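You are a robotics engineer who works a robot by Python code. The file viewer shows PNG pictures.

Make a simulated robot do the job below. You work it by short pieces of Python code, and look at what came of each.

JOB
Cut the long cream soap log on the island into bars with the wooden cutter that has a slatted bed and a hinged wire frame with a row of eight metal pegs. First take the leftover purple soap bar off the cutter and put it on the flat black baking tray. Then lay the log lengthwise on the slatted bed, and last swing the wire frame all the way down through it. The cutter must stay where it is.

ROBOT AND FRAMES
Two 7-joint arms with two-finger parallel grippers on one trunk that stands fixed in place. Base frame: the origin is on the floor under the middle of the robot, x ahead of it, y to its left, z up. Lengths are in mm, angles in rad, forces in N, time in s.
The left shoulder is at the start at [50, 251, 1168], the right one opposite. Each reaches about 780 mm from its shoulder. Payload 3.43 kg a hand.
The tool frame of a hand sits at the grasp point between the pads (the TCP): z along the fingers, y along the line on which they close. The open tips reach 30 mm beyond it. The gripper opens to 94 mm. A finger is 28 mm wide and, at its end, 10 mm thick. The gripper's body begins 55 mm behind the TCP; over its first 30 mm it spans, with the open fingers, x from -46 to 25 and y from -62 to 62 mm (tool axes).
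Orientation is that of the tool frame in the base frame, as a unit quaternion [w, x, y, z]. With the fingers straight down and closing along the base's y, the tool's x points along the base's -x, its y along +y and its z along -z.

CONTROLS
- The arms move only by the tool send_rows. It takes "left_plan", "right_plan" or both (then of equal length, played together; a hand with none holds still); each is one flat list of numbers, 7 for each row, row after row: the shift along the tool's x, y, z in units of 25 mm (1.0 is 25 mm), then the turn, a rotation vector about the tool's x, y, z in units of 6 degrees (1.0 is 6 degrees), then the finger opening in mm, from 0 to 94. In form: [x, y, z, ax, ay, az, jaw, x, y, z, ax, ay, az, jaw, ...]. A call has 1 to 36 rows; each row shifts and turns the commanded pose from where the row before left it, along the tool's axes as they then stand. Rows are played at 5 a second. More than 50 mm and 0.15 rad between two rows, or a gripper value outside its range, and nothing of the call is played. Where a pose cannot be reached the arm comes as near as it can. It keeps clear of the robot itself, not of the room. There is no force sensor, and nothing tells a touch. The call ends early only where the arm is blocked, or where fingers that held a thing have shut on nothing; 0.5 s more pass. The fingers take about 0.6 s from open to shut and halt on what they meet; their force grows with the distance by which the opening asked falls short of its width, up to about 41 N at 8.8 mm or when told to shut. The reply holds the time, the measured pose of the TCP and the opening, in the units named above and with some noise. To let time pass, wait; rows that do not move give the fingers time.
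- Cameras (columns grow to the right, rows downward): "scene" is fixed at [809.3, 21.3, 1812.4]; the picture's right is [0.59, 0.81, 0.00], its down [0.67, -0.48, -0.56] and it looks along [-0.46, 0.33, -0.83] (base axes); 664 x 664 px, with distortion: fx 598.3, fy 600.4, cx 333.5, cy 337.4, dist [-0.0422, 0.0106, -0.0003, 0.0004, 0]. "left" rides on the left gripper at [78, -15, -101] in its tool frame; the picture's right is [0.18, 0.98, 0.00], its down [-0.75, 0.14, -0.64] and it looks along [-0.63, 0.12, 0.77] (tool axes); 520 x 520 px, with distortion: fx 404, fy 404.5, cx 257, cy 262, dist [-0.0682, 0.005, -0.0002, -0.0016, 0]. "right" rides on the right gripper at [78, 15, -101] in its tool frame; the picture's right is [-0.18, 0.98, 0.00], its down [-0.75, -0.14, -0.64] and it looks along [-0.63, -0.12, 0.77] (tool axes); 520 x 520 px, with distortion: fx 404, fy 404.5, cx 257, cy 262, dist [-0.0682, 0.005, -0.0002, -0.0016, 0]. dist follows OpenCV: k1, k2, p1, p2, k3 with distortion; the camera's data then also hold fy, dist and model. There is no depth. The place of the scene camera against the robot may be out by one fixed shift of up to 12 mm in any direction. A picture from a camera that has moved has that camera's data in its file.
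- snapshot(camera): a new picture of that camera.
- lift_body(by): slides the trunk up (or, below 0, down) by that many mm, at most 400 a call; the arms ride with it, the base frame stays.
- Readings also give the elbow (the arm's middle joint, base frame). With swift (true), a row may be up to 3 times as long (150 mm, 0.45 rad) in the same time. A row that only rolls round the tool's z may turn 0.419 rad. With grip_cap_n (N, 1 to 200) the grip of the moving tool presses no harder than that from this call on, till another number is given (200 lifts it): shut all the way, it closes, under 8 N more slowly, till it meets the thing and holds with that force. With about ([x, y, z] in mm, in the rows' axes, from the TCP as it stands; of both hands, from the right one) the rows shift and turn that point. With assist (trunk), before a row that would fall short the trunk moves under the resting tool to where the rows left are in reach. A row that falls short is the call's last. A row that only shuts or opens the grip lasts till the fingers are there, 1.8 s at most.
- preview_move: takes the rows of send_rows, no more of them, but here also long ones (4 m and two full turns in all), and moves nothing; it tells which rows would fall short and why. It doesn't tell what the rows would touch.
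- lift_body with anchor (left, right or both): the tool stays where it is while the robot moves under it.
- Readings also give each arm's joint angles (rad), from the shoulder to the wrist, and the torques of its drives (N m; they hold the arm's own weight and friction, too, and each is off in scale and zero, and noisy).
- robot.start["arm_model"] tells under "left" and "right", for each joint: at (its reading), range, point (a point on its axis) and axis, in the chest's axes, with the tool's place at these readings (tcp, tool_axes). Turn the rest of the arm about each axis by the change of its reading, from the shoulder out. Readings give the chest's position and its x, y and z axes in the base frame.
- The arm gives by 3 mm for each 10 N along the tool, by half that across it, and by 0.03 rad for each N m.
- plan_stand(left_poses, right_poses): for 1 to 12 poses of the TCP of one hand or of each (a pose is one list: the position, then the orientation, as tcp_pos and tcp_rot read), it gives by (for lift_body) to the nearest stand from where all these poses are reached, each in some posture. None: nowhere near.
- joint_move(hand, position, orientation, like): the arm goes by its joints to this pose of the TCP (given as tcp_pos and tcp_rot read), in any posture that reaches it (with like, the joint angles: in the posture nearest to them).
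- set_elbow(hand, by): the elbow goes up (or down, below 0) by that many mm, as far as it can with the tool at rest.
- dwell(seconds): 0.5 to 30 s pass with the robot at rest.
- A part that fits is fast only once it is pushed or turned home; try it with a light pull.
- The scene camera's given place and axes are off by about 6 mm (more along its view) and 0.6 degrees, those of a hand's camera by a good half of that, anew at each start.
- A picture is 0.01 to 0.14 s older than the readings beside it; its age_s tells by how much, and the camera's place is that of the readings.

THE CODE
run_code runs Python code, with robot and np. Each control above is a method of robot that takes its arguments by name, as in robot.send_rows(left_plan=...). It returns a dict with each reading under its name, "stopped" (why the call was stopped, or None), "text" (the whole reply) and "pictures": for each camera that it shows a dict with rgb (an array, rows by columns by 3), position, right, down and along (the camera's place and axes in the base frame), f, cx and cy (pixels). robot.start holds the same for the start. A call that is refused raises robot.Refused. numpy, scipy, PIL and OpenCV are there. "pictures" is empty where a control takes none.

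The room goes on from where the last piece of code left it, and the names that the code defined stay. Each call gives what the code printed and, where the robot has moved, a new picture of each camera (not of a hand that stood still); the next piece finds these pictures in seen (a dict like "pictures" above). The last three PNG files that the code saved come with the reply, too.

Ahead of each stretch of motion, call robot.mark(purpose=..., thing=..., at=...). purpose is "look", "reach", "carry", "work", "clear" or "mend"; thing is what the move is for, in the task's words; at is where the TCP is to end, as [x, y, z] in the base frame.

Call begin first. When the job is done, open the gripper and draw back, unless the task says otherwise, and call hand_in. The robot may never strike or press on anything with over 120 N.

Request:
begin()

```text
The code runs in /workdir/runs/start0.
clock: 0.0
left_tcp_pos: [211.7, 267.3, 1365.9]
left_tcp_rot: [0.001, 0.001, 1.0, 0.0]
left_opening: 93.7
left_joint angles: [0.255, 2.543, 0.602, 1.681, -0.346, 2.011, -2.52]
left_joint torques: [1.55, 3.62, 1.79, -3.9, 0.06, 0.01, 0.01]
left_elbow: [3.1, 409.3, 1418.0]
right_tcp_pos: [276.5, 45.2, 1284.8]
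right_tcp_rot: [0.001, 0.0, 1.0, 0.0]
right_opening: 93.8
right_joint angles: [2.306, -0.026, -1.312, 1.347, -0.864, 1.894, -1.546]
right_joint torques: [8.29, 3.16, 4.47, -3.25, 0.04, 0.04, -0.06]
right_elbow: [265.5, -223.4, 1371.7]
trunk travel left (down, up): [-384.0, 48.0]
chest position: [0.1, 0.2, 1168.0]
chest axes: [[1.0, 0.0, 0.0], [0.0, 1.0, 0.0], [0.0, 0.0, 1.0]]
at 0 s; pictures: scene, right, left
```

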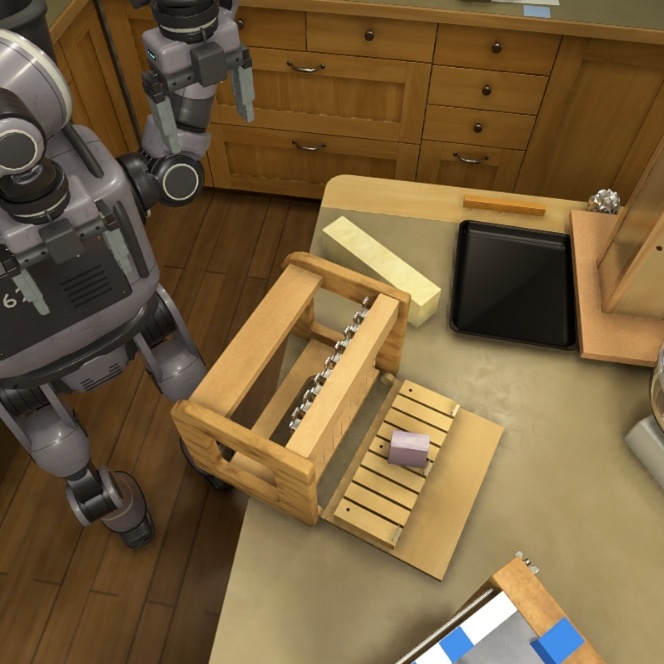

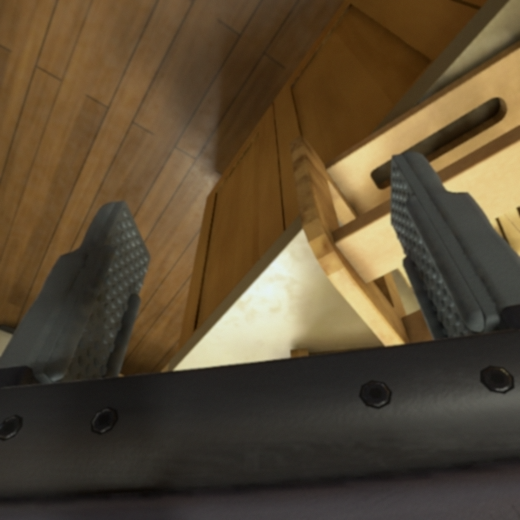

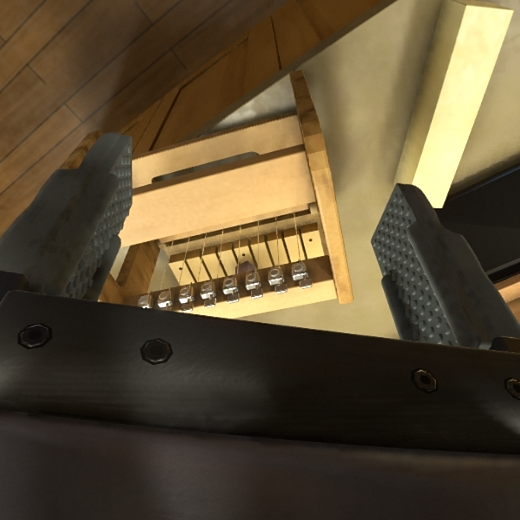

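```python
import cv2, json
from PIL import Image
S=robot.start
print(S.keys())
for k,p in S['pictures'].items():
    print(k,{a:(b if a!='rgb' else b.shape) for a,b in p.items()})
print(S['arm_model'])
def crop(p,box,scale,name,grid=None):
    im=p['rgb'] if isinstance(p,dict) else p
    x0,y0,x1,y1=box
    c=cv2.resize(np.ascontiguousarray(im[y0:y1,x0:x1]),None,fx=scale,fy=scale,interpolation=cv2.INTER_CUBIC)
    if grid:
        for x in range((x0//grid+1)*grid,x1,grid):
            X=int((x-x0+.5)*scale); cv2.line(c,(X,0),(X,8),(255,0,0),1); cv2.putText(c,str(x),(X-12,20),0,0.4,(255,0,0),1)
        for y in range((y0//grid+1)*grid,y1,grid):
            Y=int((y-y0+.5)*scale); cv2.line(c,(0,Y),(8,Y),(255,0,0),1); cv2.putText(c,str(y),(10,Y+4),0,0.4,(255,0,0),1)
    Image.fromarray(c).save(name)
P0=S['pictures']
crop(P0['scene'],(160,230,520,600),3,'a.png',20)
crop(P0['left'],(80,0,520,340),2.5,'b.png',20)
crop(P0['right'],(260,20,520,360),3,'c.png',20)
```

```text
dict_keys(['stopped', 'text', 'clock', 'left_tcp_pos', 'left_tcp_rot', 'left_opening', 'left_joint angles', 'left_joint torques', 'left_elbow', 'right_tcp_pos', 'right_tcp_rot', 'right_opening', 'right_joint angles', 'right_joint torques', 'right_elbow', 'trunk travel left (down, up)', 'chest position', 'chest axes', 'pictures', 'arm_model'])
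scene {'position': array([ 809.3,   21.3, 1812.4]), 'right': array([0.5855, 0.8107, 0.    ]), 'down': array([ 0.6707, -0.4844, -0.5616]), 'along': array([-0.4553,  0.3288, -0.8274]), 'f': 598.3, 'cx': 333.5, 'cy': 337.4, 'fy': 600.4, 'dist': array([-0.0422,  0.0106, -0.0003,  0.0004,  0.    ]), 'model': 'radial', 'age_s': 0.034, 'rgb': (664, 664, 3)}
right {'position': array([ 198.8,   59.6, 1386.2]), 'right': array([1.845e-01, 9.828e-01, 1.000e-04]), 'down': array([ 0.7542, -0.1417,  0.6412]), 'along': array([ 0.6302, -0.1182, -0.7674]), 'f': 404.0, 'cx': 257.0, 'cy': 262.0, 'fy': 404.5, 'dist': array([-0.0682,  0.005 , -0.0002, -0.0016,  0.    ]), 'model': 'radial', 'age_s': 0.044, 'rgb': (520, 520, 3)}
left {'position': array([ 134.7,  253.3, 1468.1]), 'right': array([-1.858e-01,  9.826e-01,  2.000e-04]), 'down': array([0.7536, 0.1424, 0.6417]), 'along': array([ 0.6305,  0.1195, -0.7669]), 'f': 404.0, 'cx': 257.0, 'cy': 262.0, 'fy': 404.5, 'dist': array([-0.0682,  0.005 , -0.0002, -0.0016,  0.    ]), 'model': 'radial', 'age_s': 0.022, 'rgb': (520, 520, 3)}
{'left': {'at': [0.25499, 2.54364, 0.60144, 1.68058, -0.34575, 2.00992, -2.52043], 'range': [[-1.15192, 2.96706], [-0.40143, 2.56563], [-2.56563, 2.56563], [0.03491, 2.51327], [-2.86234, 2.86234], [-2.00713, 2.00713], [-3.00197, 3.00197]], 'point': [[50.0, 186.7, 0.0], [50.0, 251.1, 0.0], [31.4, 301.4, 71.4], [2.3, 409.3, 248.3], [67.6, 371.0, 304.6], [211.7, 267.9, 387.9], [211.7, 267.9, 332.9]], 'axis': [[0.0, -1.0, 0.0], [0.9677, 0.0, 0.2522], [0.2084, -0.563, -0.7997], [0.6646, 0.6814, -0.3065], [-0.736, 0.5265, -0.4256], [0.5817, 0.8134, 0.0002], [-0.0004, 0.0001, 1.0]], 'slides': [False, False, False, False, False, False, False], 'tcp': [211.8, 267.9, 197.9], 'tool_axes': [[-1.0, -0.0003, -0.0004], [-0.0003, 1.0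, -0.0001], [0.0004, -0.0001, -1.0]]}, 'right': {'at': [2.30628, -0.02583, -1.31161, 1.34827, -0.86376, 1.89351, -1.54689], 'range': [[-1.15192, 2.96706], [-0.40143, 2.56563], [-2.56563, 2.56563], [0.03491, 2.51327], [-2.86234, 2.86234], [-2.00713, 2.00713], [-3.00197, 3.00197]], 'point': [[50.0, -186.7, 0.0], [50.0, -251.1, 0.0], [116.2, -248.8, 59.9], [266.8, -224.1, 203.1], [280.1, -140.5, 244.6], [275.7, 45.2, 306.7], [275.7, 45.2, 251.7]], 'axis': [[0.0, -1.0, 0.0], [0.6709, 0.0, -0.7415], [0.7413, 0.0259, 0.6707], [-0.6436, -0.2562, 0.7212], [-0.0221, 0.9481, 0.3171], [-0.9997, -0.0234, 0.0003], [-0.0003, 0.0, -1.0]], 'slides': [False, False, False, False, False, False, False], 'tcp': [275.7, 45.2, 116.7], 'tool_axes': [[-1.0, 0.0006, 0.0003], [0.0006, 1.0, 0.0], [-0.0003, 0.0, -1.0]]}}
at 0 s; pictures: a.png, b.png, c.png
```

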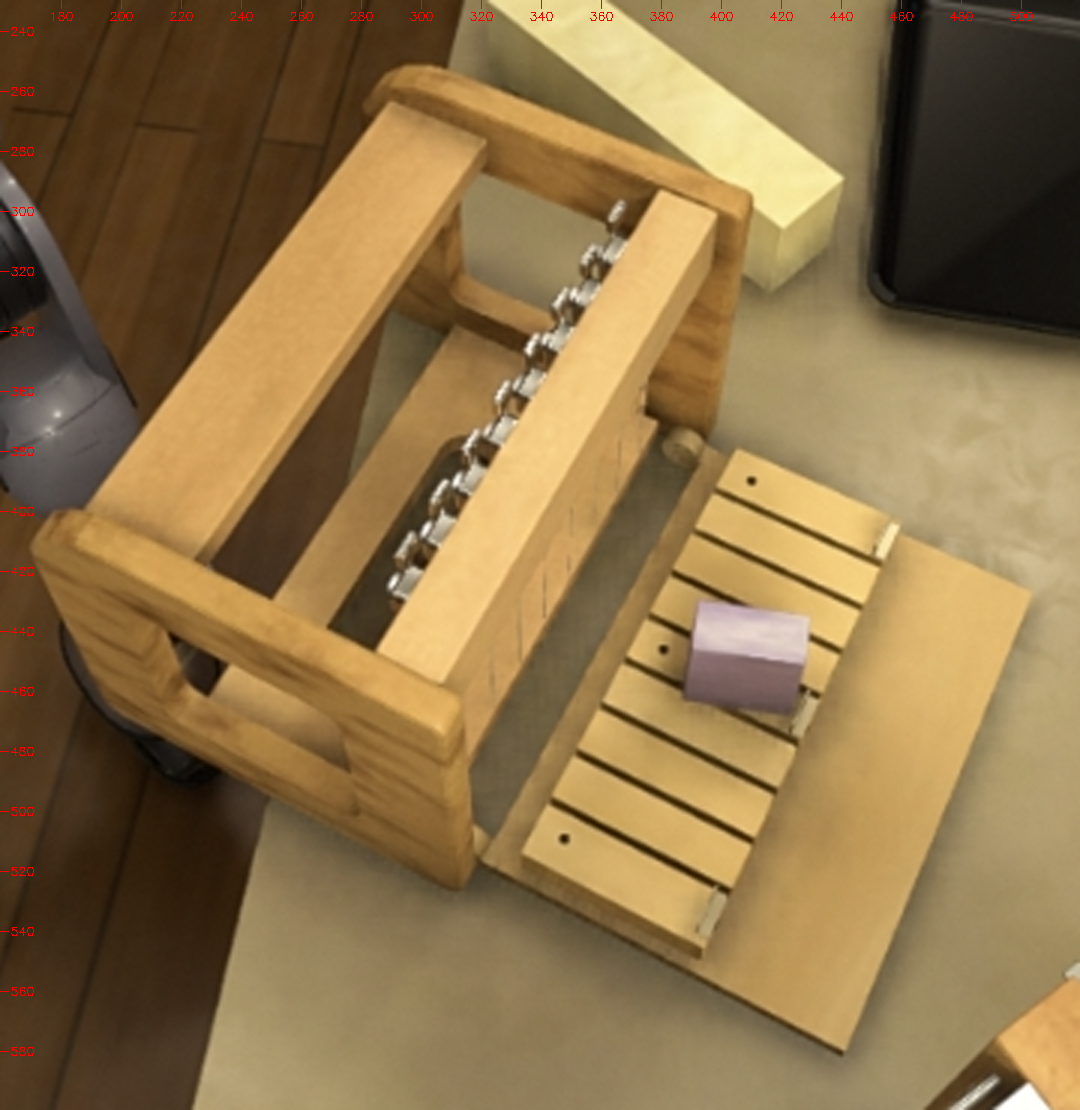

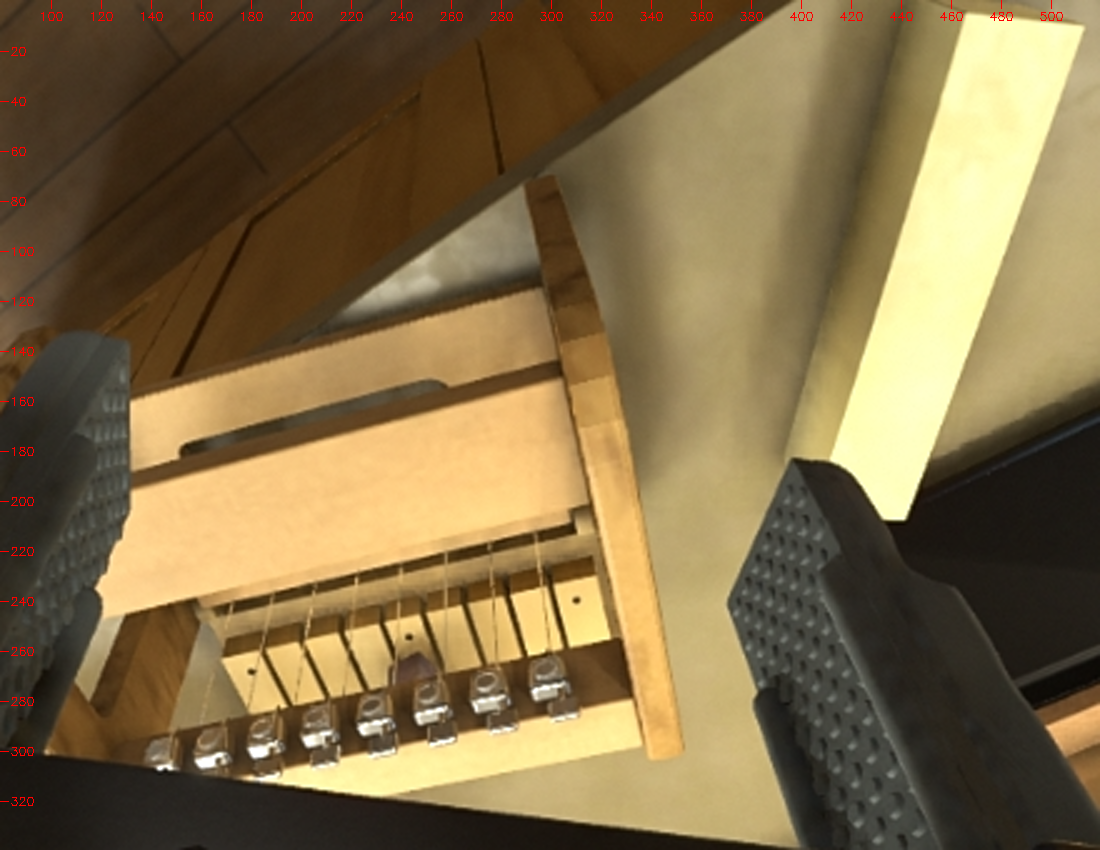

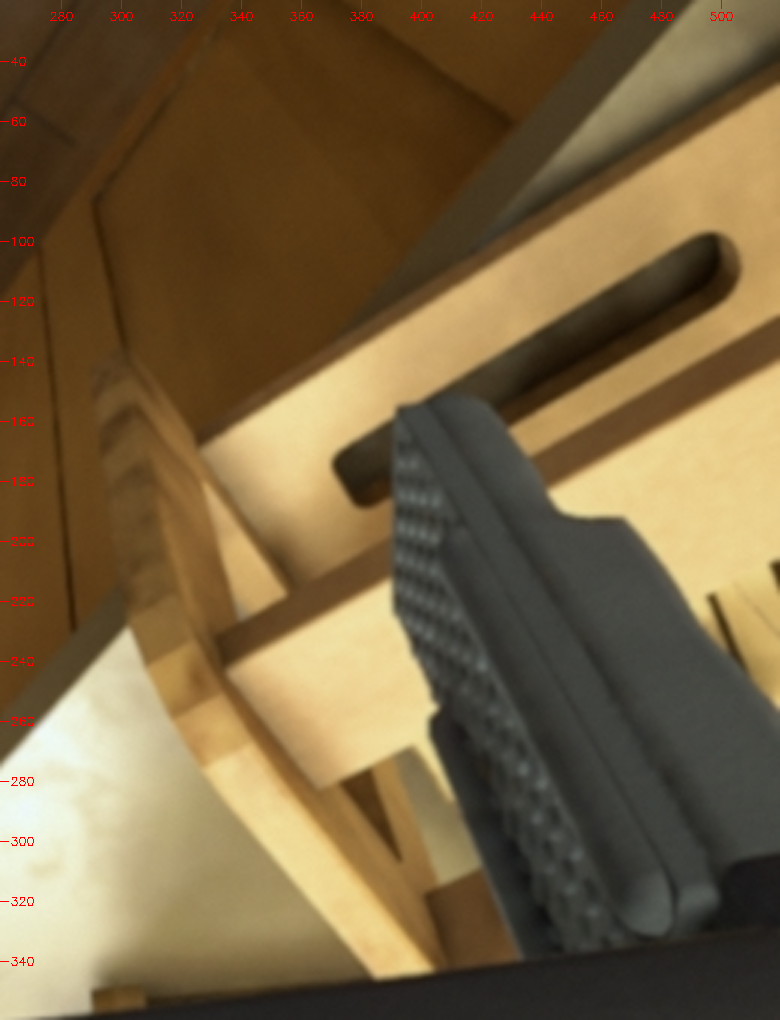

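```python
from scipy.spatial.transform import Rotation as Rot
from scipy.optimize import least_squares
np.set_printoptions(precision=1,suppress=True)
def K(p): return np.array([[p['f'],0,p['cx']],[0,p['fy'],p['cy']],[0,0,1.]])
def Rc(p): return np.array([p['right'],p['down'],p['along']])
def ray(p,uv):
    n=cv2.undistortPoints(np.array([[uv]],float),K(p),np.array(p['dist'],float))[0,0]
    d=Rc(p).T@np.array([n[0],n[1],1]); return np.array(p['position'],float),d/np.linalg.norm(d)
def proj(p,X):
    X=np.atleast_2d(np.array(X,float)); c=(X-p['position'])@Rc(p).T
    return cv2.projectPoints(c,np.zeros(3),np.zeros(3),K(p),np.array(p['dist'],float))[0][:,0]
def onz(p,uv,z):
    o,d=ray(p,uv); return o+d*(z-o[2])/d[2]
def tri(*obs):
    A=np.zeros((3,3));b=np.zeros(3);rs=[ray(p,uv) for p,uv in obs]
    for o,d in rs:
        M=np.eye(3)-np.outer(d,d);A+=M;b+=M@o
    X=np.linalg.solve(A,b)
    return X,np.array([np.linalg.norm(np.cross(X-o,d)) for o,d in rs])
def avg(cam,n=6):
    ps=[robot.snapshot(camera=cam)['pictures'][cam] for i in range(n)]
    p=dict(ps[0]); p['rgb']=np.mean([q['rgb'] for q in ps],0).round().astype(np.uint8)
    for k in ['position','right','down','along']: p[k]=np.mean([q[k] for q in ps],0)
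    return p
s0,l0,r0=avg('scene'),avg('left'),avg('right')
crop(s0,(310,360,520,590),5,'a.png',10)
crop(s0,(300,180,600,370),4,'b.png',10)
crop(l0,(130,180,370,330),5,'c.png',10)
def A(x,y): return (160+x/3-.5,230+y/3-.5)
def B(x,y): return (80+x/2.5-.5,y/2.5-.5)
def C(x,y): return (260+x/3-.5,20+y/3-.5)
print('holes',tri((s0,A(751,481)),(l0,B(576,600))),tri((s0,A(663,650)),(l0,B(409,637))),tri((s0,A(564,839)),(l0,B(252,672))))
print('log',tri((s0,A(844,180)),(l0,B(906,520))),tri((s0,(342,216)),(l0,B(1083,28))),tri((s0,(322,229)),(l0,B(968,13))))
print('topboard',tri((s0,A(391,102)),(l0,B(565,376))),tri((s0,A(487,141)),(l0,B(590,506))))
print('pegboard',tri((s0,A(717,212)),(l0,B(641,746))),tri((s0,A(661,189)),(l0,B(632,697))))
```

```text
holes (array([494.5, 404.9, 955.2]), array([2., 2.])) (array([544.1, 305.4, 954.4]), array([2.7, 2.7])) (array([593.8, 205.9, 953.9]), array([3.4, 3.4]))
log (array([382.5, 565.4, 986.2]), array([2., 2.])) (array([137.9, 527.5, 990.8]), array([1.3, 1.3])) (array([144.3, 475.8, 991.6]), array([1.2, 1.2]))
topboard (array([ 279.9,  323.9, 1121.3]), array([2.3, 2.3])) (array([ 330.5,  347.6, 1123. ]), array([2.1, 2.1]))
pegboard (array([ 440.8,  402.6, 1138.8]), array([1.3, 1.3])) (array([ 413.7,  390.1, 1137.5]), array([1., 1.]))
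at 0 s; pictures: a.png, b.png, c.png
```

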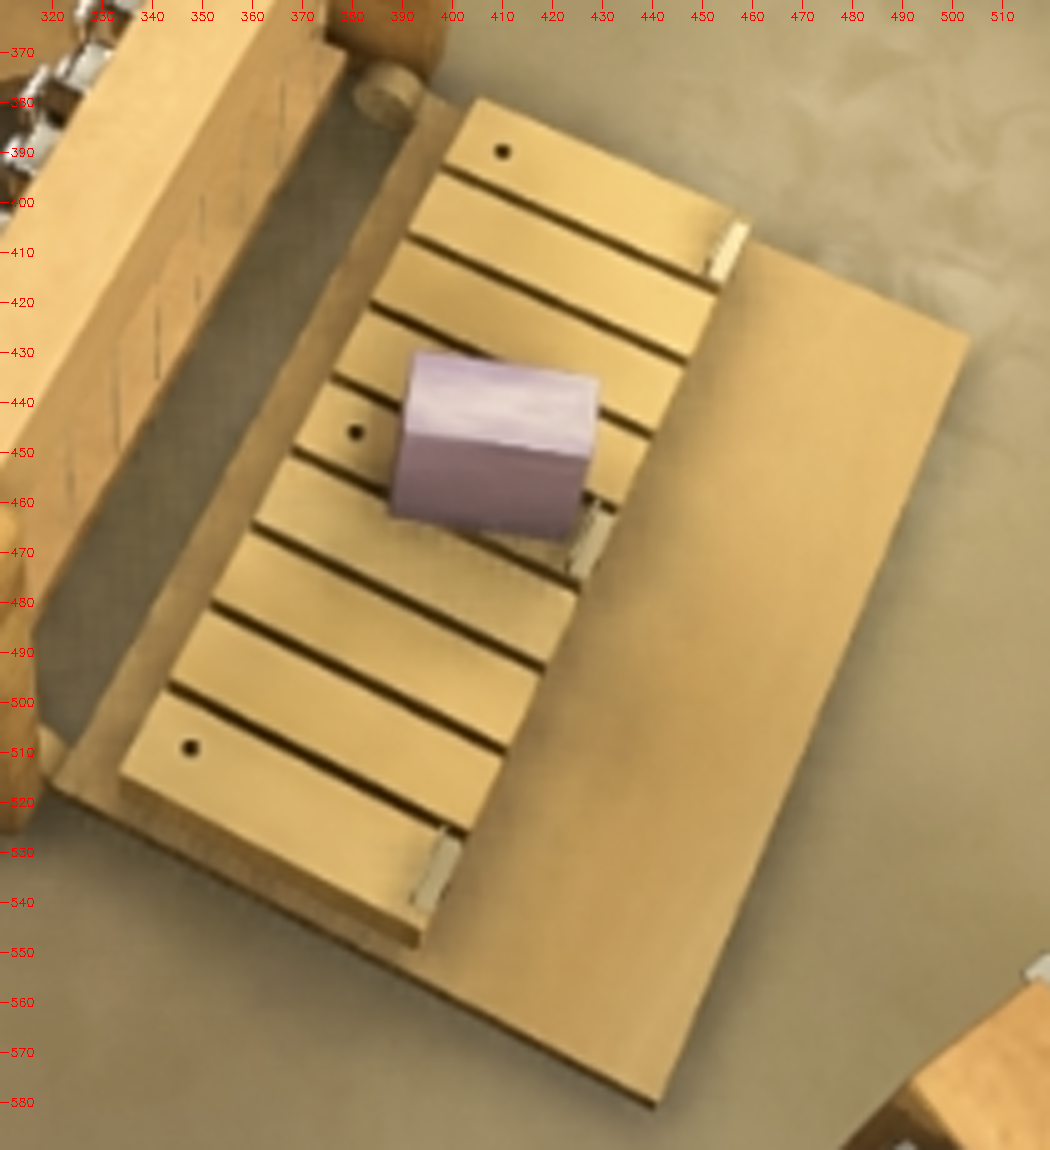

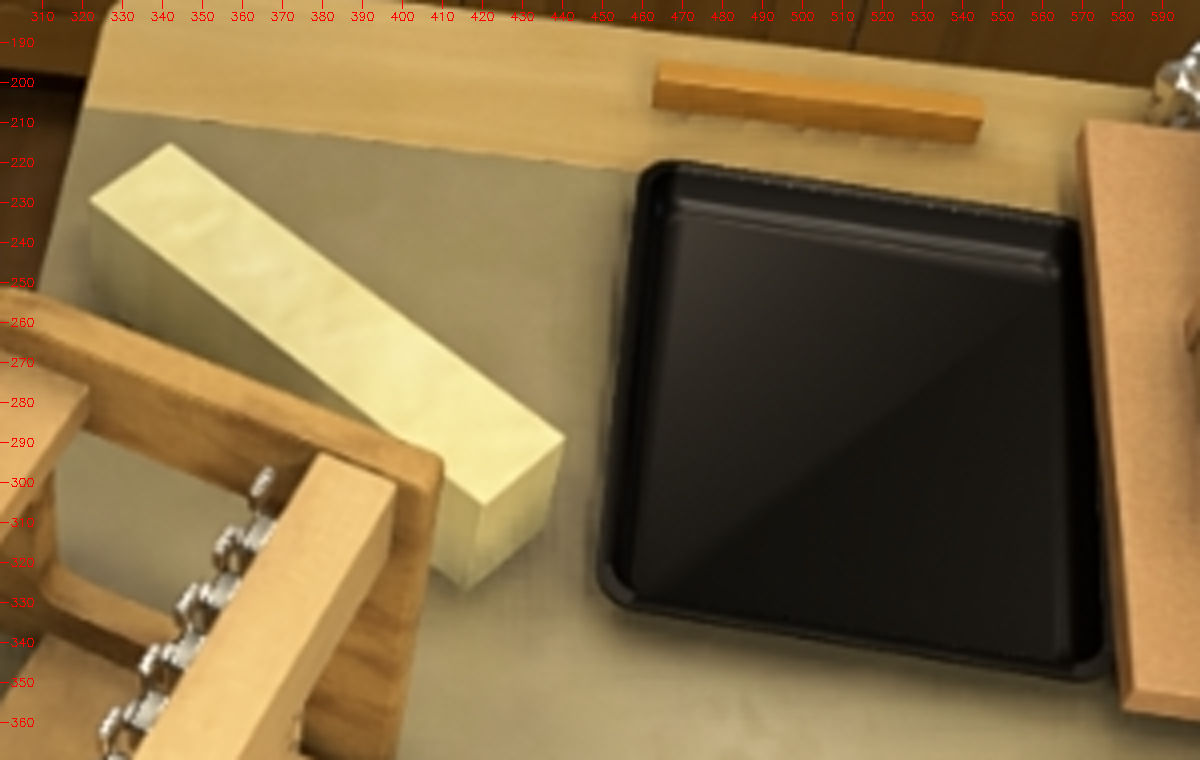

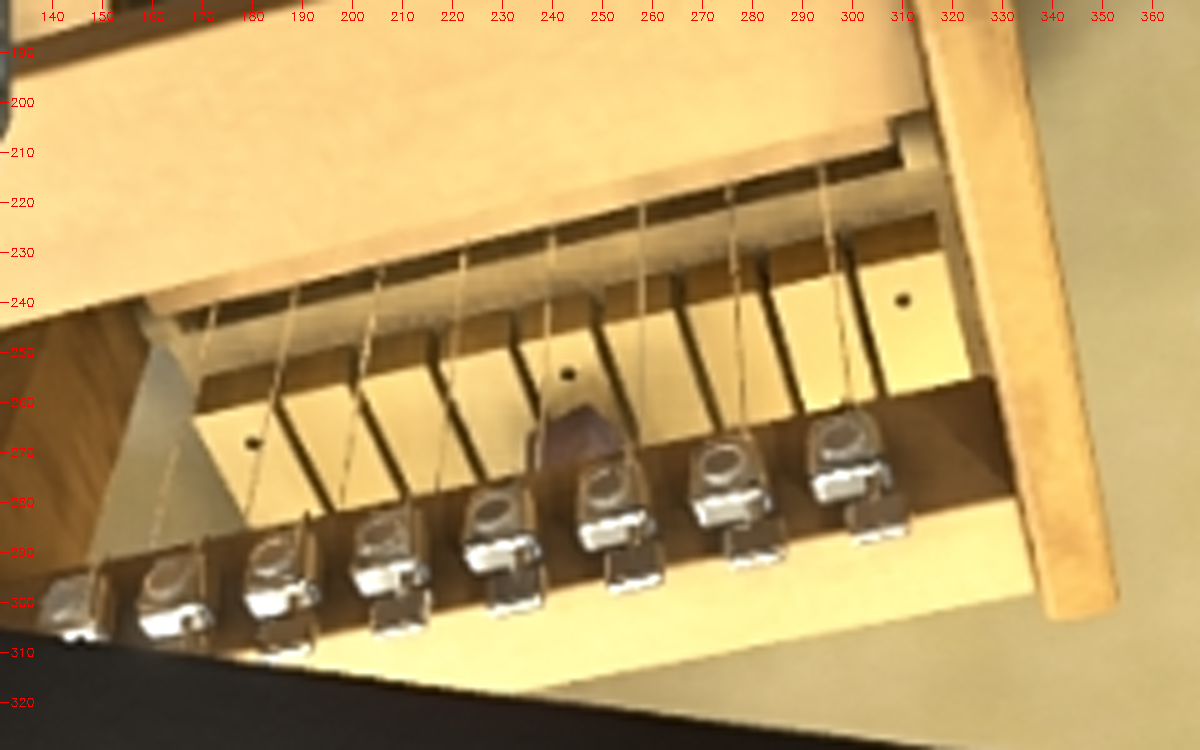

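```python
def A2(x,y): return (310+x/5-.5,360+y/5-.5)
def B2(x,y): return (300+x/4-.5,180+y/4-.5)
def C2(x,y): return (130+x/5-.5,180+y/5-.5)
h=[tri((s0,A2(502,151)),(l0,C2(903,300)))[0],tri((s0,A2(356,433)),(l0,C2(568,374)))[0],tri((s0,A2(191,748)),(l0,C2(253,443)))[0]]
print(h)
v=h[0]-h[2];v[2]=0;v/=np.linalg.norm(v);u=np.array([v[1],-v[0],0]);O=np.array([h[1][0],h[1][1],0])
print(u*100,np.degrees(np.arctan2(u[1],u[0])))
def L(X): X=np.array(X)-O; return np.array([X@u,X@v,X[2]])
def W(a,b,z): return O+a*u+b*v+np.array([0,0,z])
for n,q in dict(b1=(478,97),b2=(750,219),b3=(420,931),b4=(120,770)).items(): print(n,onz(s0,A2(*q),954.5),L(onz(s0,A2(*q),954.5)))
def vert(p,uv,X):
    o,d=ray(p,uv); t=((X-o)[:2]@d[:2])/(d[:2]@d[:2]); return o+t*d
print('bed bottom',vert(s0,A2(418,950),onz(s0,A2(420,931),954.5)), vert(l0,C2(935,212),onz(l0,C2(943,250),954.5)))
for z in (930,940):
  for n,q in dict(p1=(425,93),p2=(971,340),p3=(657,1102),p4=(55,782)).items(): print(n,L(onz(s0,A2(*q),z)))
lg=[onz(s0,B2(*q),989) for q in [(170,143),(566,437),(484,503),(90,200)]]
print('log',lg,[np.linalg.norm(lg[i]-lg[i-1]) for i in range(4)],vert(s0,B2(468,591),lg[2]))
pb=[onz(s0,A2(*q),954.5) for q in [(389,517),(571,542)]]
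print('purple',pb,[L(x) for x in pb],vert(s0,A2(404,432),pb[0]),vert(s0,A2(591,456),pb[1]))
zt=vert(s0,A2(404,432),pb[0])[2]
pt=[onz(s0,A2(*q),zt) for q in [(404,432),(591,456),(600,377),(414,351)]]
print(pt,[L(x) for x in pt],[np.linalg.norm(pt[i]-pt[i-1]) for i in range(4)])
print('tray',[onz(s0,B2(*q),945) for q in [(642,157),(1085,218),(1112,685),(594,605)]])
print('topboard', L(tri((s0,A(391,102)),(l0,B(565,376)))[0]),L(tri((s0,A(487,141)),(l0,B(590,506)))[0]))
print('pegboard',L(tri((s0,A(717,212)),(l0,B(641,746)))[0]),L(tri((s0,A(661,189)),(l0,B(632,697)))[0]))
print('topboard r',[L(onz(r0,C(*q),1122)) for q in [(226,668),(320,790)]])
crop(s0,(160,380,340,540),6,'a.png',10)
crop(s0,(270,240,430,400),6,'b.png',10)
crop(s0,(380,100,664,664),2,'c.png',20)
```

```text
[array([494.3, 405.2, 955.2]), array([544.2, 305.5, 954.4]), array([593.8, 205.8, 953.6])]
[89.5 44.6  0. ] 26.50844820182742
b1 [473.8 409.9 954.5] [-16.4 124.8 954.5]
b2 [560.4 452.2 954.5] [ 80.  124.  954.5]
b3 [673.3 223.8 954.5] [  79.  -130.8  954.5]
b4 [586.5 182.2 954.5] [ -17.2 -129.3  954.5]
bed bottom [674.1 224.3 935.8] [474.6 414.5 933.6]
p1 [-36.7 132.1 930. ]
p2 [158.9 130.  930. ]
p3 [ 157.1 -136.3  930. ]
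p4 [ -36.3 -134.5  930. ]
p1 [-35.1 126.4 940. ]
p2 [158.4 124.3 940. ]
p3 [ 156.6 -138.9  940. ]
p4 [ -34.7 -137.2  940. ]
log [array([135.3, 528.3, 989. ]), array([383.4, 562.6, 989. ]), array([390. , 509.5, 989. ]), array([143.6, 475.1, 989. ])] [np.float64(53.83511792734793), np.float64(250.5249573064113), np.float64(53.47937755395667), np.float64(248.78635361860216)] [390.4 509.9 923.4]
purple [array([571.4, 294. , 954.5]), array([610.1, 333.6, 954.5])] [array([ 19.2, -22.5, 954.5]), array([ 71.5,  -4.3, 954.5])] [ 571.1  293.7 1017. ] [ 608.2  332.4 1016.9]
[array([ 571.1,  293.7, 1017. ]), array([ 608.3,  332.3, 1017. ]), array([ 591.2,  350.5, 1017. ]), array([ 553.1,  312. , 1017. ])] [array([  18.8,  -22.6, 1017. ]), array([  69.3,   -4.6, 1017. ]), array([  62.1,   19.3, 1017. ]), array([  10.8,    1.8, 1017. ])] [np.float64(25.727148680387998), np.float64(53.56503403586984), np.float64(24.969399466150165), np.float64(54.18108433736425)]
tray [array([247.1, 744.2, 945. ]), array([407.9, 896.5, 945. ]), array([602.8, 693.2, 945. ]), array([439. , 538.4, 945. ])]
topboard [-228.3  134.4 1121.3] [-172.4  133.  1123. ]
pegboard [ -49.2  133.  1138.8] [ -79.   133.9 1137.5]
topboard r [array([-221.2, -135.4, 1122. ]), array([-164.4, -135.8, 1122. ])]
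at 0 s; pictures: a.png, b.png, c.png
```

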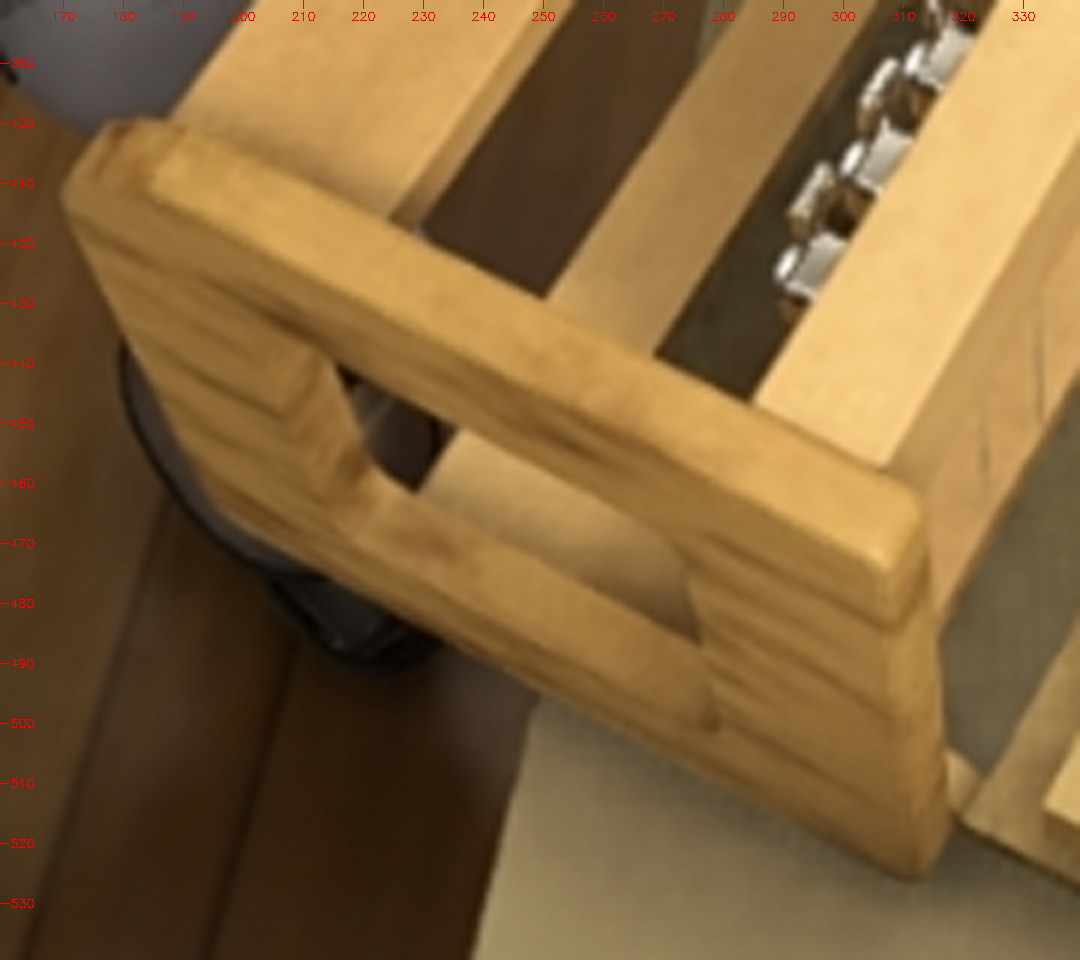

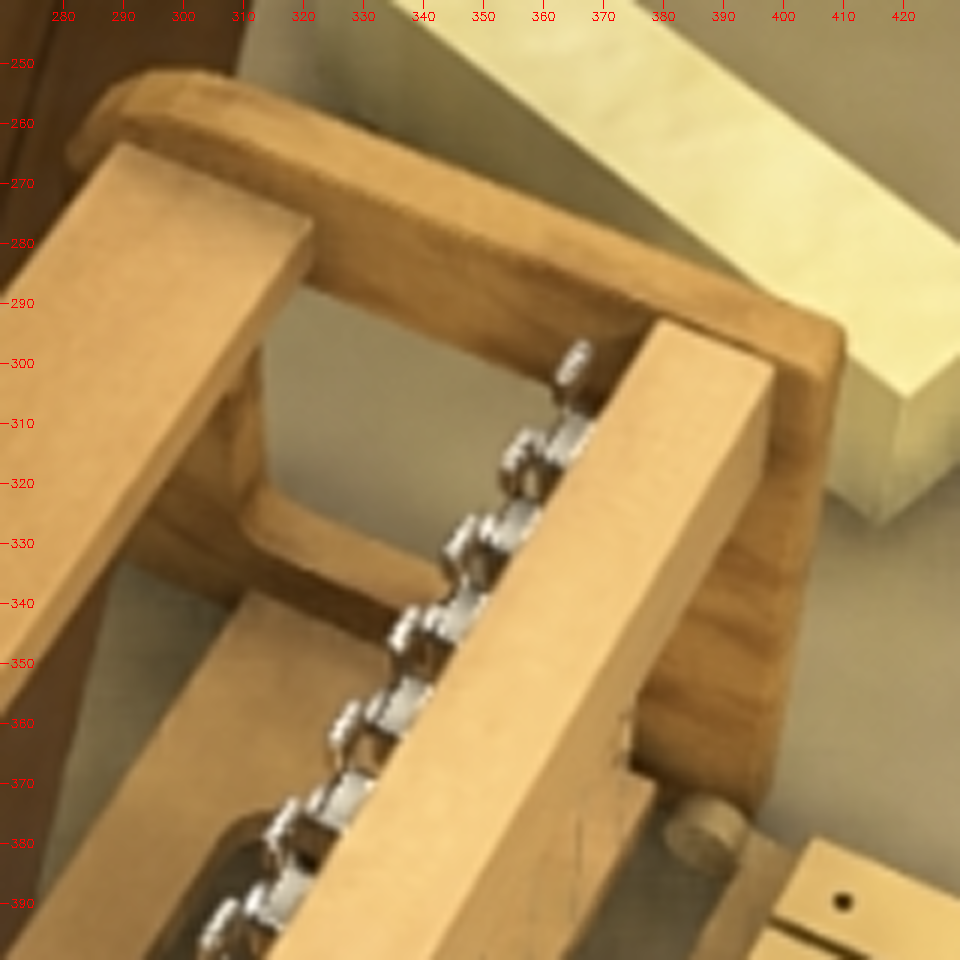

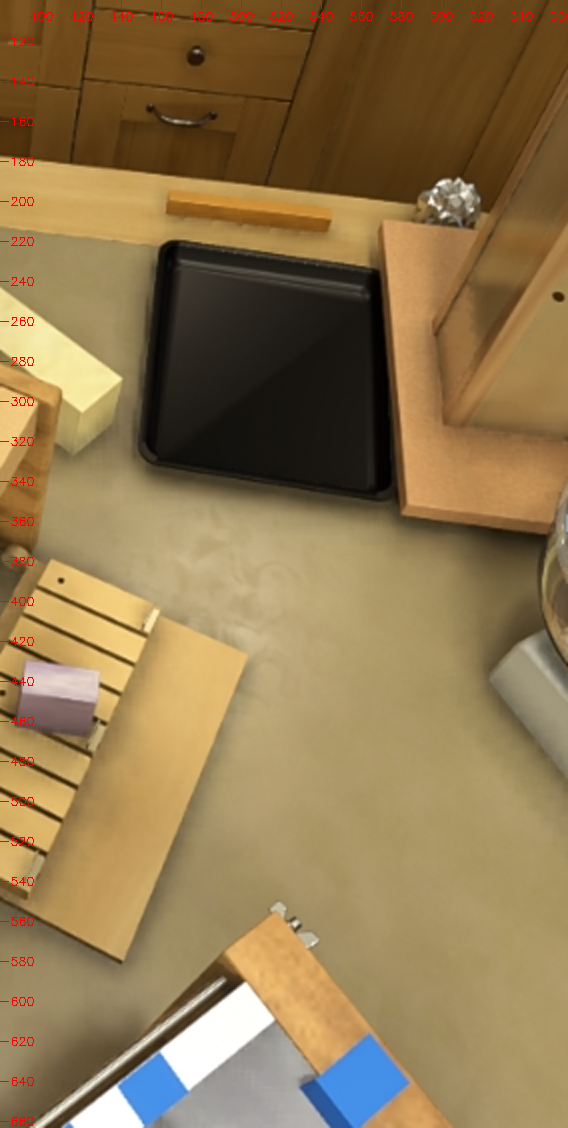

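```python
AM=S['arm_model']
def fk(q,hand='left',cz=1168.):
    m=AM[hand];R=np.eye(3);t=np.zeros(3);pts=[]
    for i in range(7):
        p=np.array(m['point'][i]);a=np.array(m['axis'][i]);a=a/np.linalg.norm(a)
        pts.append(R@p+t)
        Ri=Rot.from_rotvec(a*(q[i]-m['at'][i])).as_matrix()
        t=R@(p-Ri@p)+t;R=R@Ri
    c=np.array([0,0,cz])
    return R@np.array(m['tcp'])+t+c,R@np.array(m['tool_axes']).T,np.array(pts)+c
def ik(P,R,q0,hand='left',cz=1168.,elb=None,w=0.02):
    rg=np.array(AM[hand]['range'])
    def f(q):
        p,r,pts=fk(q,hand,cz)
        e=[p-P,200*Rot.from_matrix(r@R.T).as_rotvec(),0.3*(q-q0)]
        if elb is not None: e.append(w*(pts[3]-elb))
        return np.concatenate(e)
    s=least_squares(f,np.clip(q0,rg[:,0]+1e-3,rg[:,1]-1e-3),bounds=(rg[:,0],rg[:,1]))
    return s.x,np.linalg.norm(s.fun[:6])
def Rdown(deg):
    a=np.radians(deg);x=np.array([np.cos(a),np.sin(a),0]);z=np.array([0,0,-1.]);return np.array([x,np.cross(z,x),z]).T
def q2R(q): return Rot.from_quat([q[1],q[2],q[3],q[0]]).as_matrix()
def R2q(R): q=Rot.from_matrix(R).as_quat(); return [float(q[3]),float(q[0]),float(q[1]),float(q[2])]
q0=np.array(S['left_joint angles'])
for n,P,R in [('purple',[581,322,1003],Rdown(136)),('tray',[440,650,975],Rdown(170)),('log',[263,519,970],Rdown(188)),('bed',W(44,-3,1000),Rdown(116.5))]:
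    for cz in (1168,1216):
        q,e=ik(np.array(P,float),R,q0,cz=cz,elb=np.array([250,400,1500]))
        print(n,cz,np.round(q,2).tolist(),round(e,1),fk(q,cz=cz)[2][3],L(fk(q,cz=cz)[2][3]))
print(robot.plan_stand(left_poses=[[581,322,1003]+R2q(Rdown(136)),[440,650,975]+R2q(Rdown(170)),[263,519,970]+R2q(Rdown(188)),list(W(44,-3,1000))+R2q(Rdown(116.5)),[581,322,1190]+R2q(Rdown(136))])['text'])
im=s0['rgb'].copy()
im=cv2.resize(im[:340,:300],None,fx=3.5,fy=3.5,interpolation=cv2.INTER_CUBIC)
for hd in ('left','right'):
    p,r,pts=fk(np.array(S[hd+'_joint angles']),hd)
    for X in [p,pts[5],pts[6],p+r@[25,62,-55],p+r@[25,-62,-55],p+r@[-46,62,-55],p+r@[-46,-62,-55],p+r@[-46,62,-85],p+r@[-46,-62,-85],p+r@[0,47,30],p+r@[0,-47,30]]:
        x=(proj(s0,X)[0]+.5)*3.5; cv2.circle(im,(int(x[0]),int(x[1])),3,(255,0,0),-1)
Image.fromarray(im).save('a.png')
```

```text
purple 1168 [-1.15, 2.47, 0.95, 1.44, -1.43, 1.21, -3.0] 73.1 [ 277.2  422.8 1256.5] [-186.6  224.1 1256.5]
purple 1216 [-1.15, 2.53, 0.77, 1.45, -1.4, 1.02, -3.0] 70.5 [ 286.1  410.  1305.4] [-184.4  208.7 1305.4]
tray 1168 [-0.79, 1.89, 0.46, 1.39, -1.57, 1.18, -3.0] 86.9 [ 134.3  531.1 1226.9] [-266.1  384.8 1226.9]
tray 1216 [-0.93, 1.91, 0.46, 1.36, -1.57, 1.04, -3.0] 83.0 [ 146.4  529.  1265.2] [-256.2  377.6 1265.2]
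log 1168 [0.19, 2.2, -0.76, 2.03, -1.13, 0.9, -3.0] 0.6 [  32.4  499.4 1332.3] [-371.5  401.9 1332.3]
log 1216 [-0.07, 2.2, -0.72, 2.02, -1.12, 0.68, -3.0] 0.5 [  75.7  499.7 1378.7] [-332.6  382.9 1378.7]
bed 1168 [-0.99, 2.55, 0.64, 1.64, -1.57, 0.9, -3.0] 112.8 [ 271.5  406.2 1293.8] [-199.1  211.8 1293.8]
bed 1216 [-1.08, 2.57, 0.6, 1.62, -1.62, 0.8, -3.0] 104.8 [ 282.9  403.8 1322.8] [-190.   204.5 1322.8]
by: None
at 0 s; pictures: scene, a.png
```

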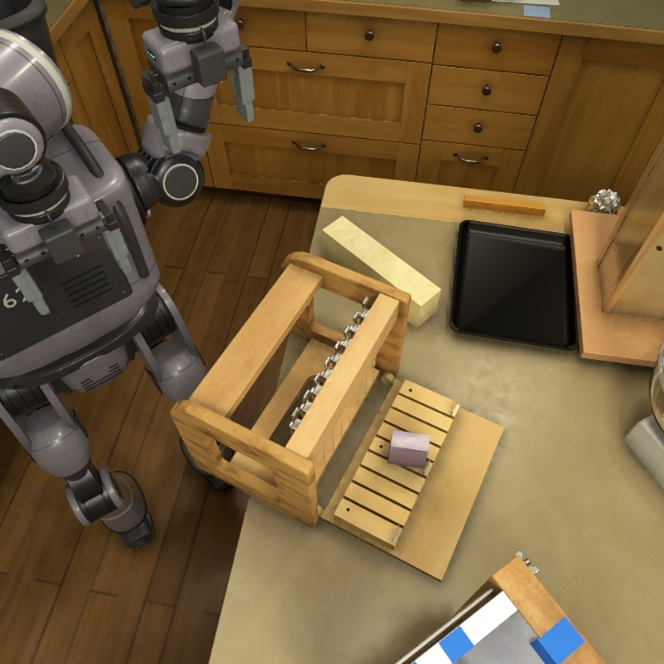

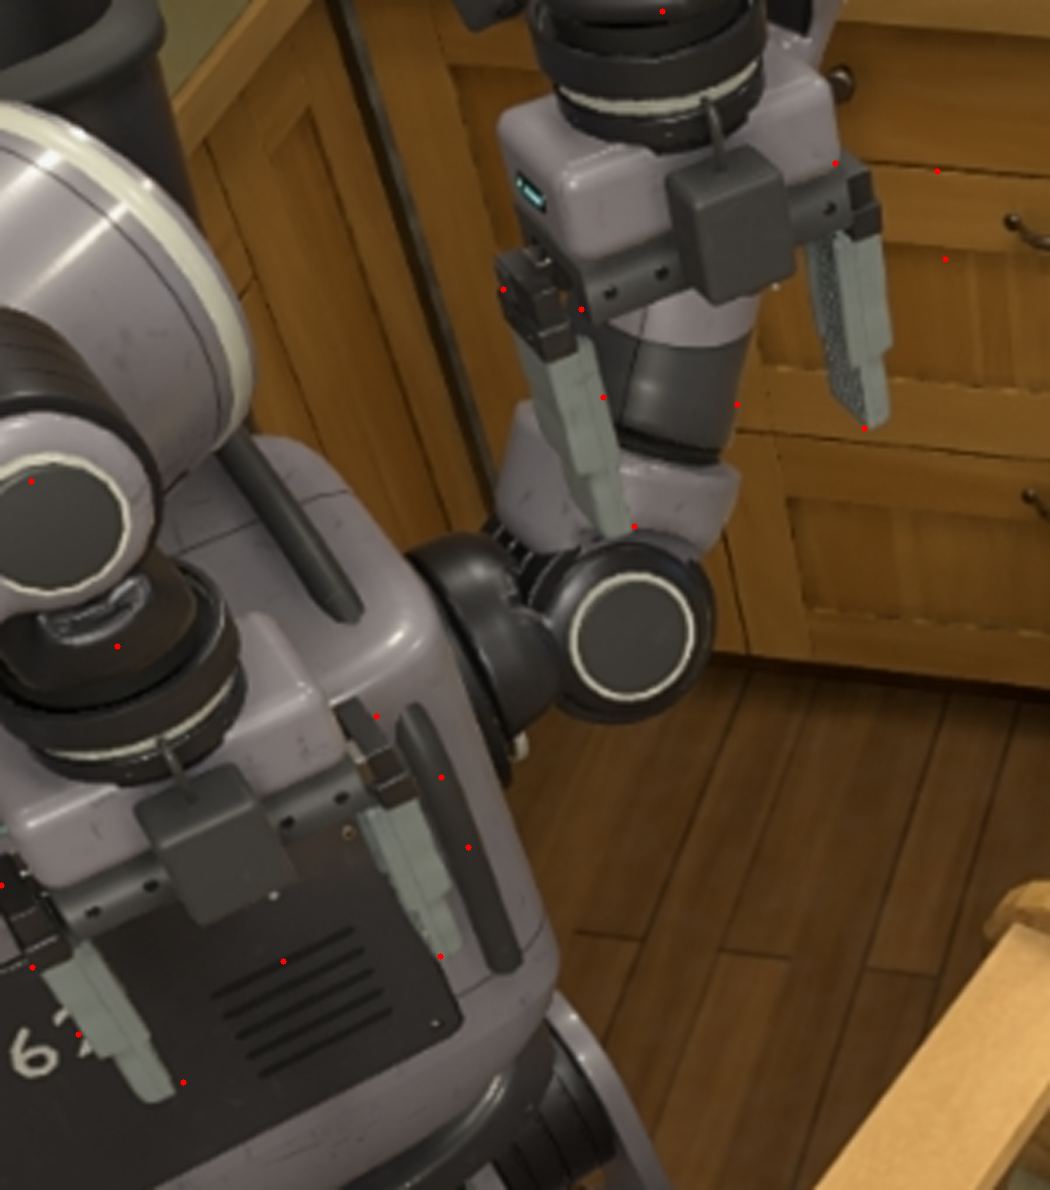

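```python
def swivel(P,R,cz,qs,hand='left',angs=range(-30,181,15)):
    sg=1 if hand=='left' else -1
    sh=np.array([50,251.1*sg,cz]);wr=np.array(P)-190*R[:,2];d=np.linalg.norm(wr-sh);n=(wr-sh)/d
    a=(298.3**2-288.7**2+d*d)/(2*d);r=np.sqrt(max(298.3**2-a*a,0))
    up=np.array([0,0,1.])-n*n[2];up/=np.linalg.norm(up);sd=np.cross(up,n)*sg
    print('  d',round(d))
    for an in angs:
        el=sh+a*n+r*(np.cos(np.radians(an))*up+np.sin(np.radians(an))*sd)
        for q_ in qs:
            q,e=ik(np.array(P,float),R,np.array(q_,float),hand,cz,el,0.3)
            E=fk(q,hand,cz)[2][3]
            if e<1.5 and np.linalg.norm(E-el)<8: print('   ',an,np.round(q,2).tolist(),round(e,1),E,L(E))
qa=[-0.9,2.3,0.5,1.0,-0.5,1.3,0];qb=[2.0,0.7,-1.5,1.0,-0.5,1.3,0]
for n,P,R in [('purple',[581,322,1003],Rdown(316)),('purple up',[581,322,1100],Rdown(316)),('tray',[440,650,975],Rdown(350)),('log',[263,519,970],Rdown(8)),('bed',W(44,-3,1000),Rdown(296.5))]:
    for cz in (1216,):
        print(n,cz);swivel(P,R,cz,[qa,qb],angs=range(0,91,10))
for P in ([581,322,1003],[581,322,1100],[581,322,1190],[440,650,975]): print(P,robot.plan_stand(left_poses=[P+R2q(Rdown(316))])['text'])
```

```text
purple 1216
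  d 536
    40 [1.92, 0.43, -2.55, 0.97, -0.78, 1.16, -0.56] 0.0 [ 314.5  363.8 1295.6] [-179.6  154.6 1295.6]
    50 [1.87, 0.49, -2.37, 0.97, -0.95, 1.22, -0.5] 0.0 [ 311.9  378.3 1280.9] [-175.4  168.8 1280.9]
    60 [1.8, 0.54, -2.18, 0.97, -1.12, 1.29, -0.46] 0.0 [ 309.6  390.  1263.9] [-172.3  180.3 1263.9]
    70 [1.71, 0.58, -1.98, 0.97, -1.28, 1.37, -0.43] 0.0 [ 307.6  398.6 1245. ] [-170.2  188.8 1245. ]
    80 [1.62, 0.6, -1.77, 0.97, -1.44, 1.45, -0.41] 0.0 [ 306.1  403.8 1225. ] [-169.3  194.2 1225. ]
    90 [1.52, 0.61, -1.56, 0.97, -1.59, 1.53, -0.4] 0.0 [ 304.9  405.5 1204.3] [-169.5  196.2 1204.3]
purple up 1216
  d 541
    40 [2.09, 0.41, -2.57, 0.93, -0.71, 1.34, -0.59] 0.0 [ 299.1  358.3 1340.2] [-195.8  156.6 1340.2]
    50 [2.04, 0.47, -2.39, 0.93, -0.88, 1.4, -0.54] 0.0 [ 299.1  372.5 1326.3] [-189.4  169.3 1326.3]
    60 [1.98, 0.52, -2.2, 0.93, -1.04, 1.47, -0.49] 0.0 [ 299.8  384.  1310.2] [-183.6  179.3 1310.2]
    70 [1.9, 0.56, -2.0, 0.93, -1.2, 1.54, -0.46] 0.0 [ 301.2  392.7 1292.3] [-178.6  186.5 1292.3]
    80 [1.81, 0.58, -1.8, 0.93, -1.35, 1.61, -0.43] 0.0 [ 303.1  398.1 1273.3] [-174.4  190.5 1273.3]
    90 [1.72, 0.59, -1.59, 0.93, -1.51, 1.69, -0.42] 0.0 [ 305.5  400.2 1253.7] [-171.3  191.2 1253.7]
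tray 1216
  d 560
    20 [-1.15, 2.26, 0.03, 0.76, -0.38, 1.11, -0.83] 1.4 [ 231.4  480.4 1274.9] [-201.9  296.1 1274.9]
    50 [1.87, 1.06, -2.52, 0.74, -0.94, 1.24, -0.67] 0.0 [ 204.1  504.7 1246. ] [-215.4  330.  1246. ]
    60 [1.78, 1.1, -2.28, 0.74, -1.11, 1.3, -0.63] 0.0 [ 197.1  510.  1233.6] [-219.4  337.8 1233.6]
    70 [1.66, 1.14, -2.01, 0.74, -1.28, 1.36, -0.61] 0.0 [ 191.6  513.6 1219.8] [-222.7  343.5 1219.8]
    80 [1.51, 1.16, -1.71, 0.74, -1.44, 1.42, -0.6] 0.0 [ 187.9  515.4 1205.2] [-225.2  346.8 1205.2]
    90 [1.36, 1.15, -1.41, 0.74, -1.6, 1.49, -0.59] 0.0 [ 185.9  515.3 1190.1] [-227.   347.6 1190.1]
log 1216
  d 347
    0 [-0.51, 2.57, -0.74, 2.01, -0.06, 0.38, -0.71] 0.4 [ 181.7  424.5 1419.9] [-271.3  268.2 1419.9]
    0 [-0.51, 2.57, -0.74, 2.01, -0.06, 0.38, -0.71] 0.4 [ 181.7  424.5 1419.9] [-271.3  268.2 1419.9]
    10 [-0.41, 2.47, -0.72, 2.01, -0.44, 0.41, -0.38] 0.0 [ 152.7  446.4 1416.7] [-287.5  300.7 1416.7]
    10 [-0.41, 2.47, -0.72, 2.01, -0.44, 0.41, -0.38] 0.0 [ 152.7  446.4 1416.7] [-287.5  300.7 1416.7]
    20 [-0.28, 2.36, -0.7, 2.01, -0.78, 0.5, -0.1] 0.0 [ 120.5  469.8 1406.1] [-305.9  336.1 1406.1]
    20 [-0.28, 2.36, -0.7, 2.01, -0.78, 0.5, -0.1] 0.0 [ 120.5  469.8 1406.1] [-305.9  336.1 1406.1]
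    30 [-0.14, 2.25, -0.71, 2.01, -1.02, 0.62, 0.08] 0.0 [  89.5  490.9 1388.9] [-324.2  368.8 1388.9]
    30 [-0.14, 2.25, -0.71, 2.01, -1.02, 0.62, 0.08] 0.0 [  89.5  490.9 1388.9] [-324.2  368.8 1388.9]
    40 [0.03, 2.14, -0.75, 2.01, -1.19, 0.75, 0.18] 0.0 [  60.7  508.9 1365.6] [-341.9  397.8 1365.6]
    40 [0.03, 2.14, -0.75, 2.01, -1.19, 0.75, 0.18] 0.0 [  60.6  508.9 1365.6] [-341.9  397.8 1365.6]
    50 [0.24, 2.04, -0.83, 2.01, -1.33, 0.89, 0.24] 0.0 [  34.9  523.4 1336.8] [-358.5  422.2 1336.8]
    50 [0.24, 2.04, -0.83, 2.01, -1.33, 0.89, 0.24] 0.0 [  34.9  523.4 1336.8] [-358.5  422.3 1336.8]
    60 [0.52, 1.95, -0.99, 2.01, -1.44, 1.04, 0.28] 0.0 [  13.   533.8 1303.5] [-373.5  441.4 1303.5]
    60 [0.52, 1.95, -0.99, 2.01, -1.44, 1.04, 0.28] 0.0 [  13.   533.8 1303.4] [-373.5  441.4 1303.4]
    70 [0.9, 1.89, -1.26, 2.01, -1.53, 1.19, 0.29] 0.0 [  -4.4  540.  1266.5] [-386.3  454.6 1266.5]
    80 [1.39, 1.87, -1.63, 2.01, -1.62, 1.34, 0.29] 0.0 [ -16.8  541.6 1227.2] [-396.7  461.6 1227.2]
    90 [1.85, 1.9, -1.97, 2.01, -1.71, 1.49, 0.28] 0.0 [ -23.7  538.6 1186.7] [-404.2  462.  1186.7]
bed 1216
  d 540
    40 [1.9, 0.42, -2.54, 0.94, -0.77, 1.17, -0.91] 0.0 [ 317.1  361.1 1290.4] [-178.5  151.1 1290.4]
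    50 [1.85, 0.48, -2.36, 0.94, -0.95, 1.23, -0.86] 0.0 [ 314.5  375.  1276.3] [-174.5  164.6 1276.3]
    60 [1.78, 0.53, -2.17, 0.94, -1.12, 1.3, -0.81] 0.0 [ 312.2  386.2 1260. ] [-171.6  175.7 1260. ]
    70 [1.7, 0.56, -1.98, 0.94, -1.28, 1.37, -0.78] 0.0 [ 310.3  394.5 1241.9] [-169.7  184.  1241.9]
    80 [1.61, 0.59, -1.77, 0.94, -1.44, 1.45, -0.77] 0.0 [ 308.7  399.5 1222.6] [-168.9  189.2 1222.6]
    90 [1.52, 0.59, -1.56, 0.94, -1.59, 1.53, -0.76] 0.0 [ 307.5  401.1 1202.8] [-169.2  191.1 1202.8]
[581, 322, 1003] by: 0.0
[581, 322, 1100] by: 0.0
[581, 322, 1190] by: None
[440, 650, 975] by: None
at 0 s; pictures: scene
```

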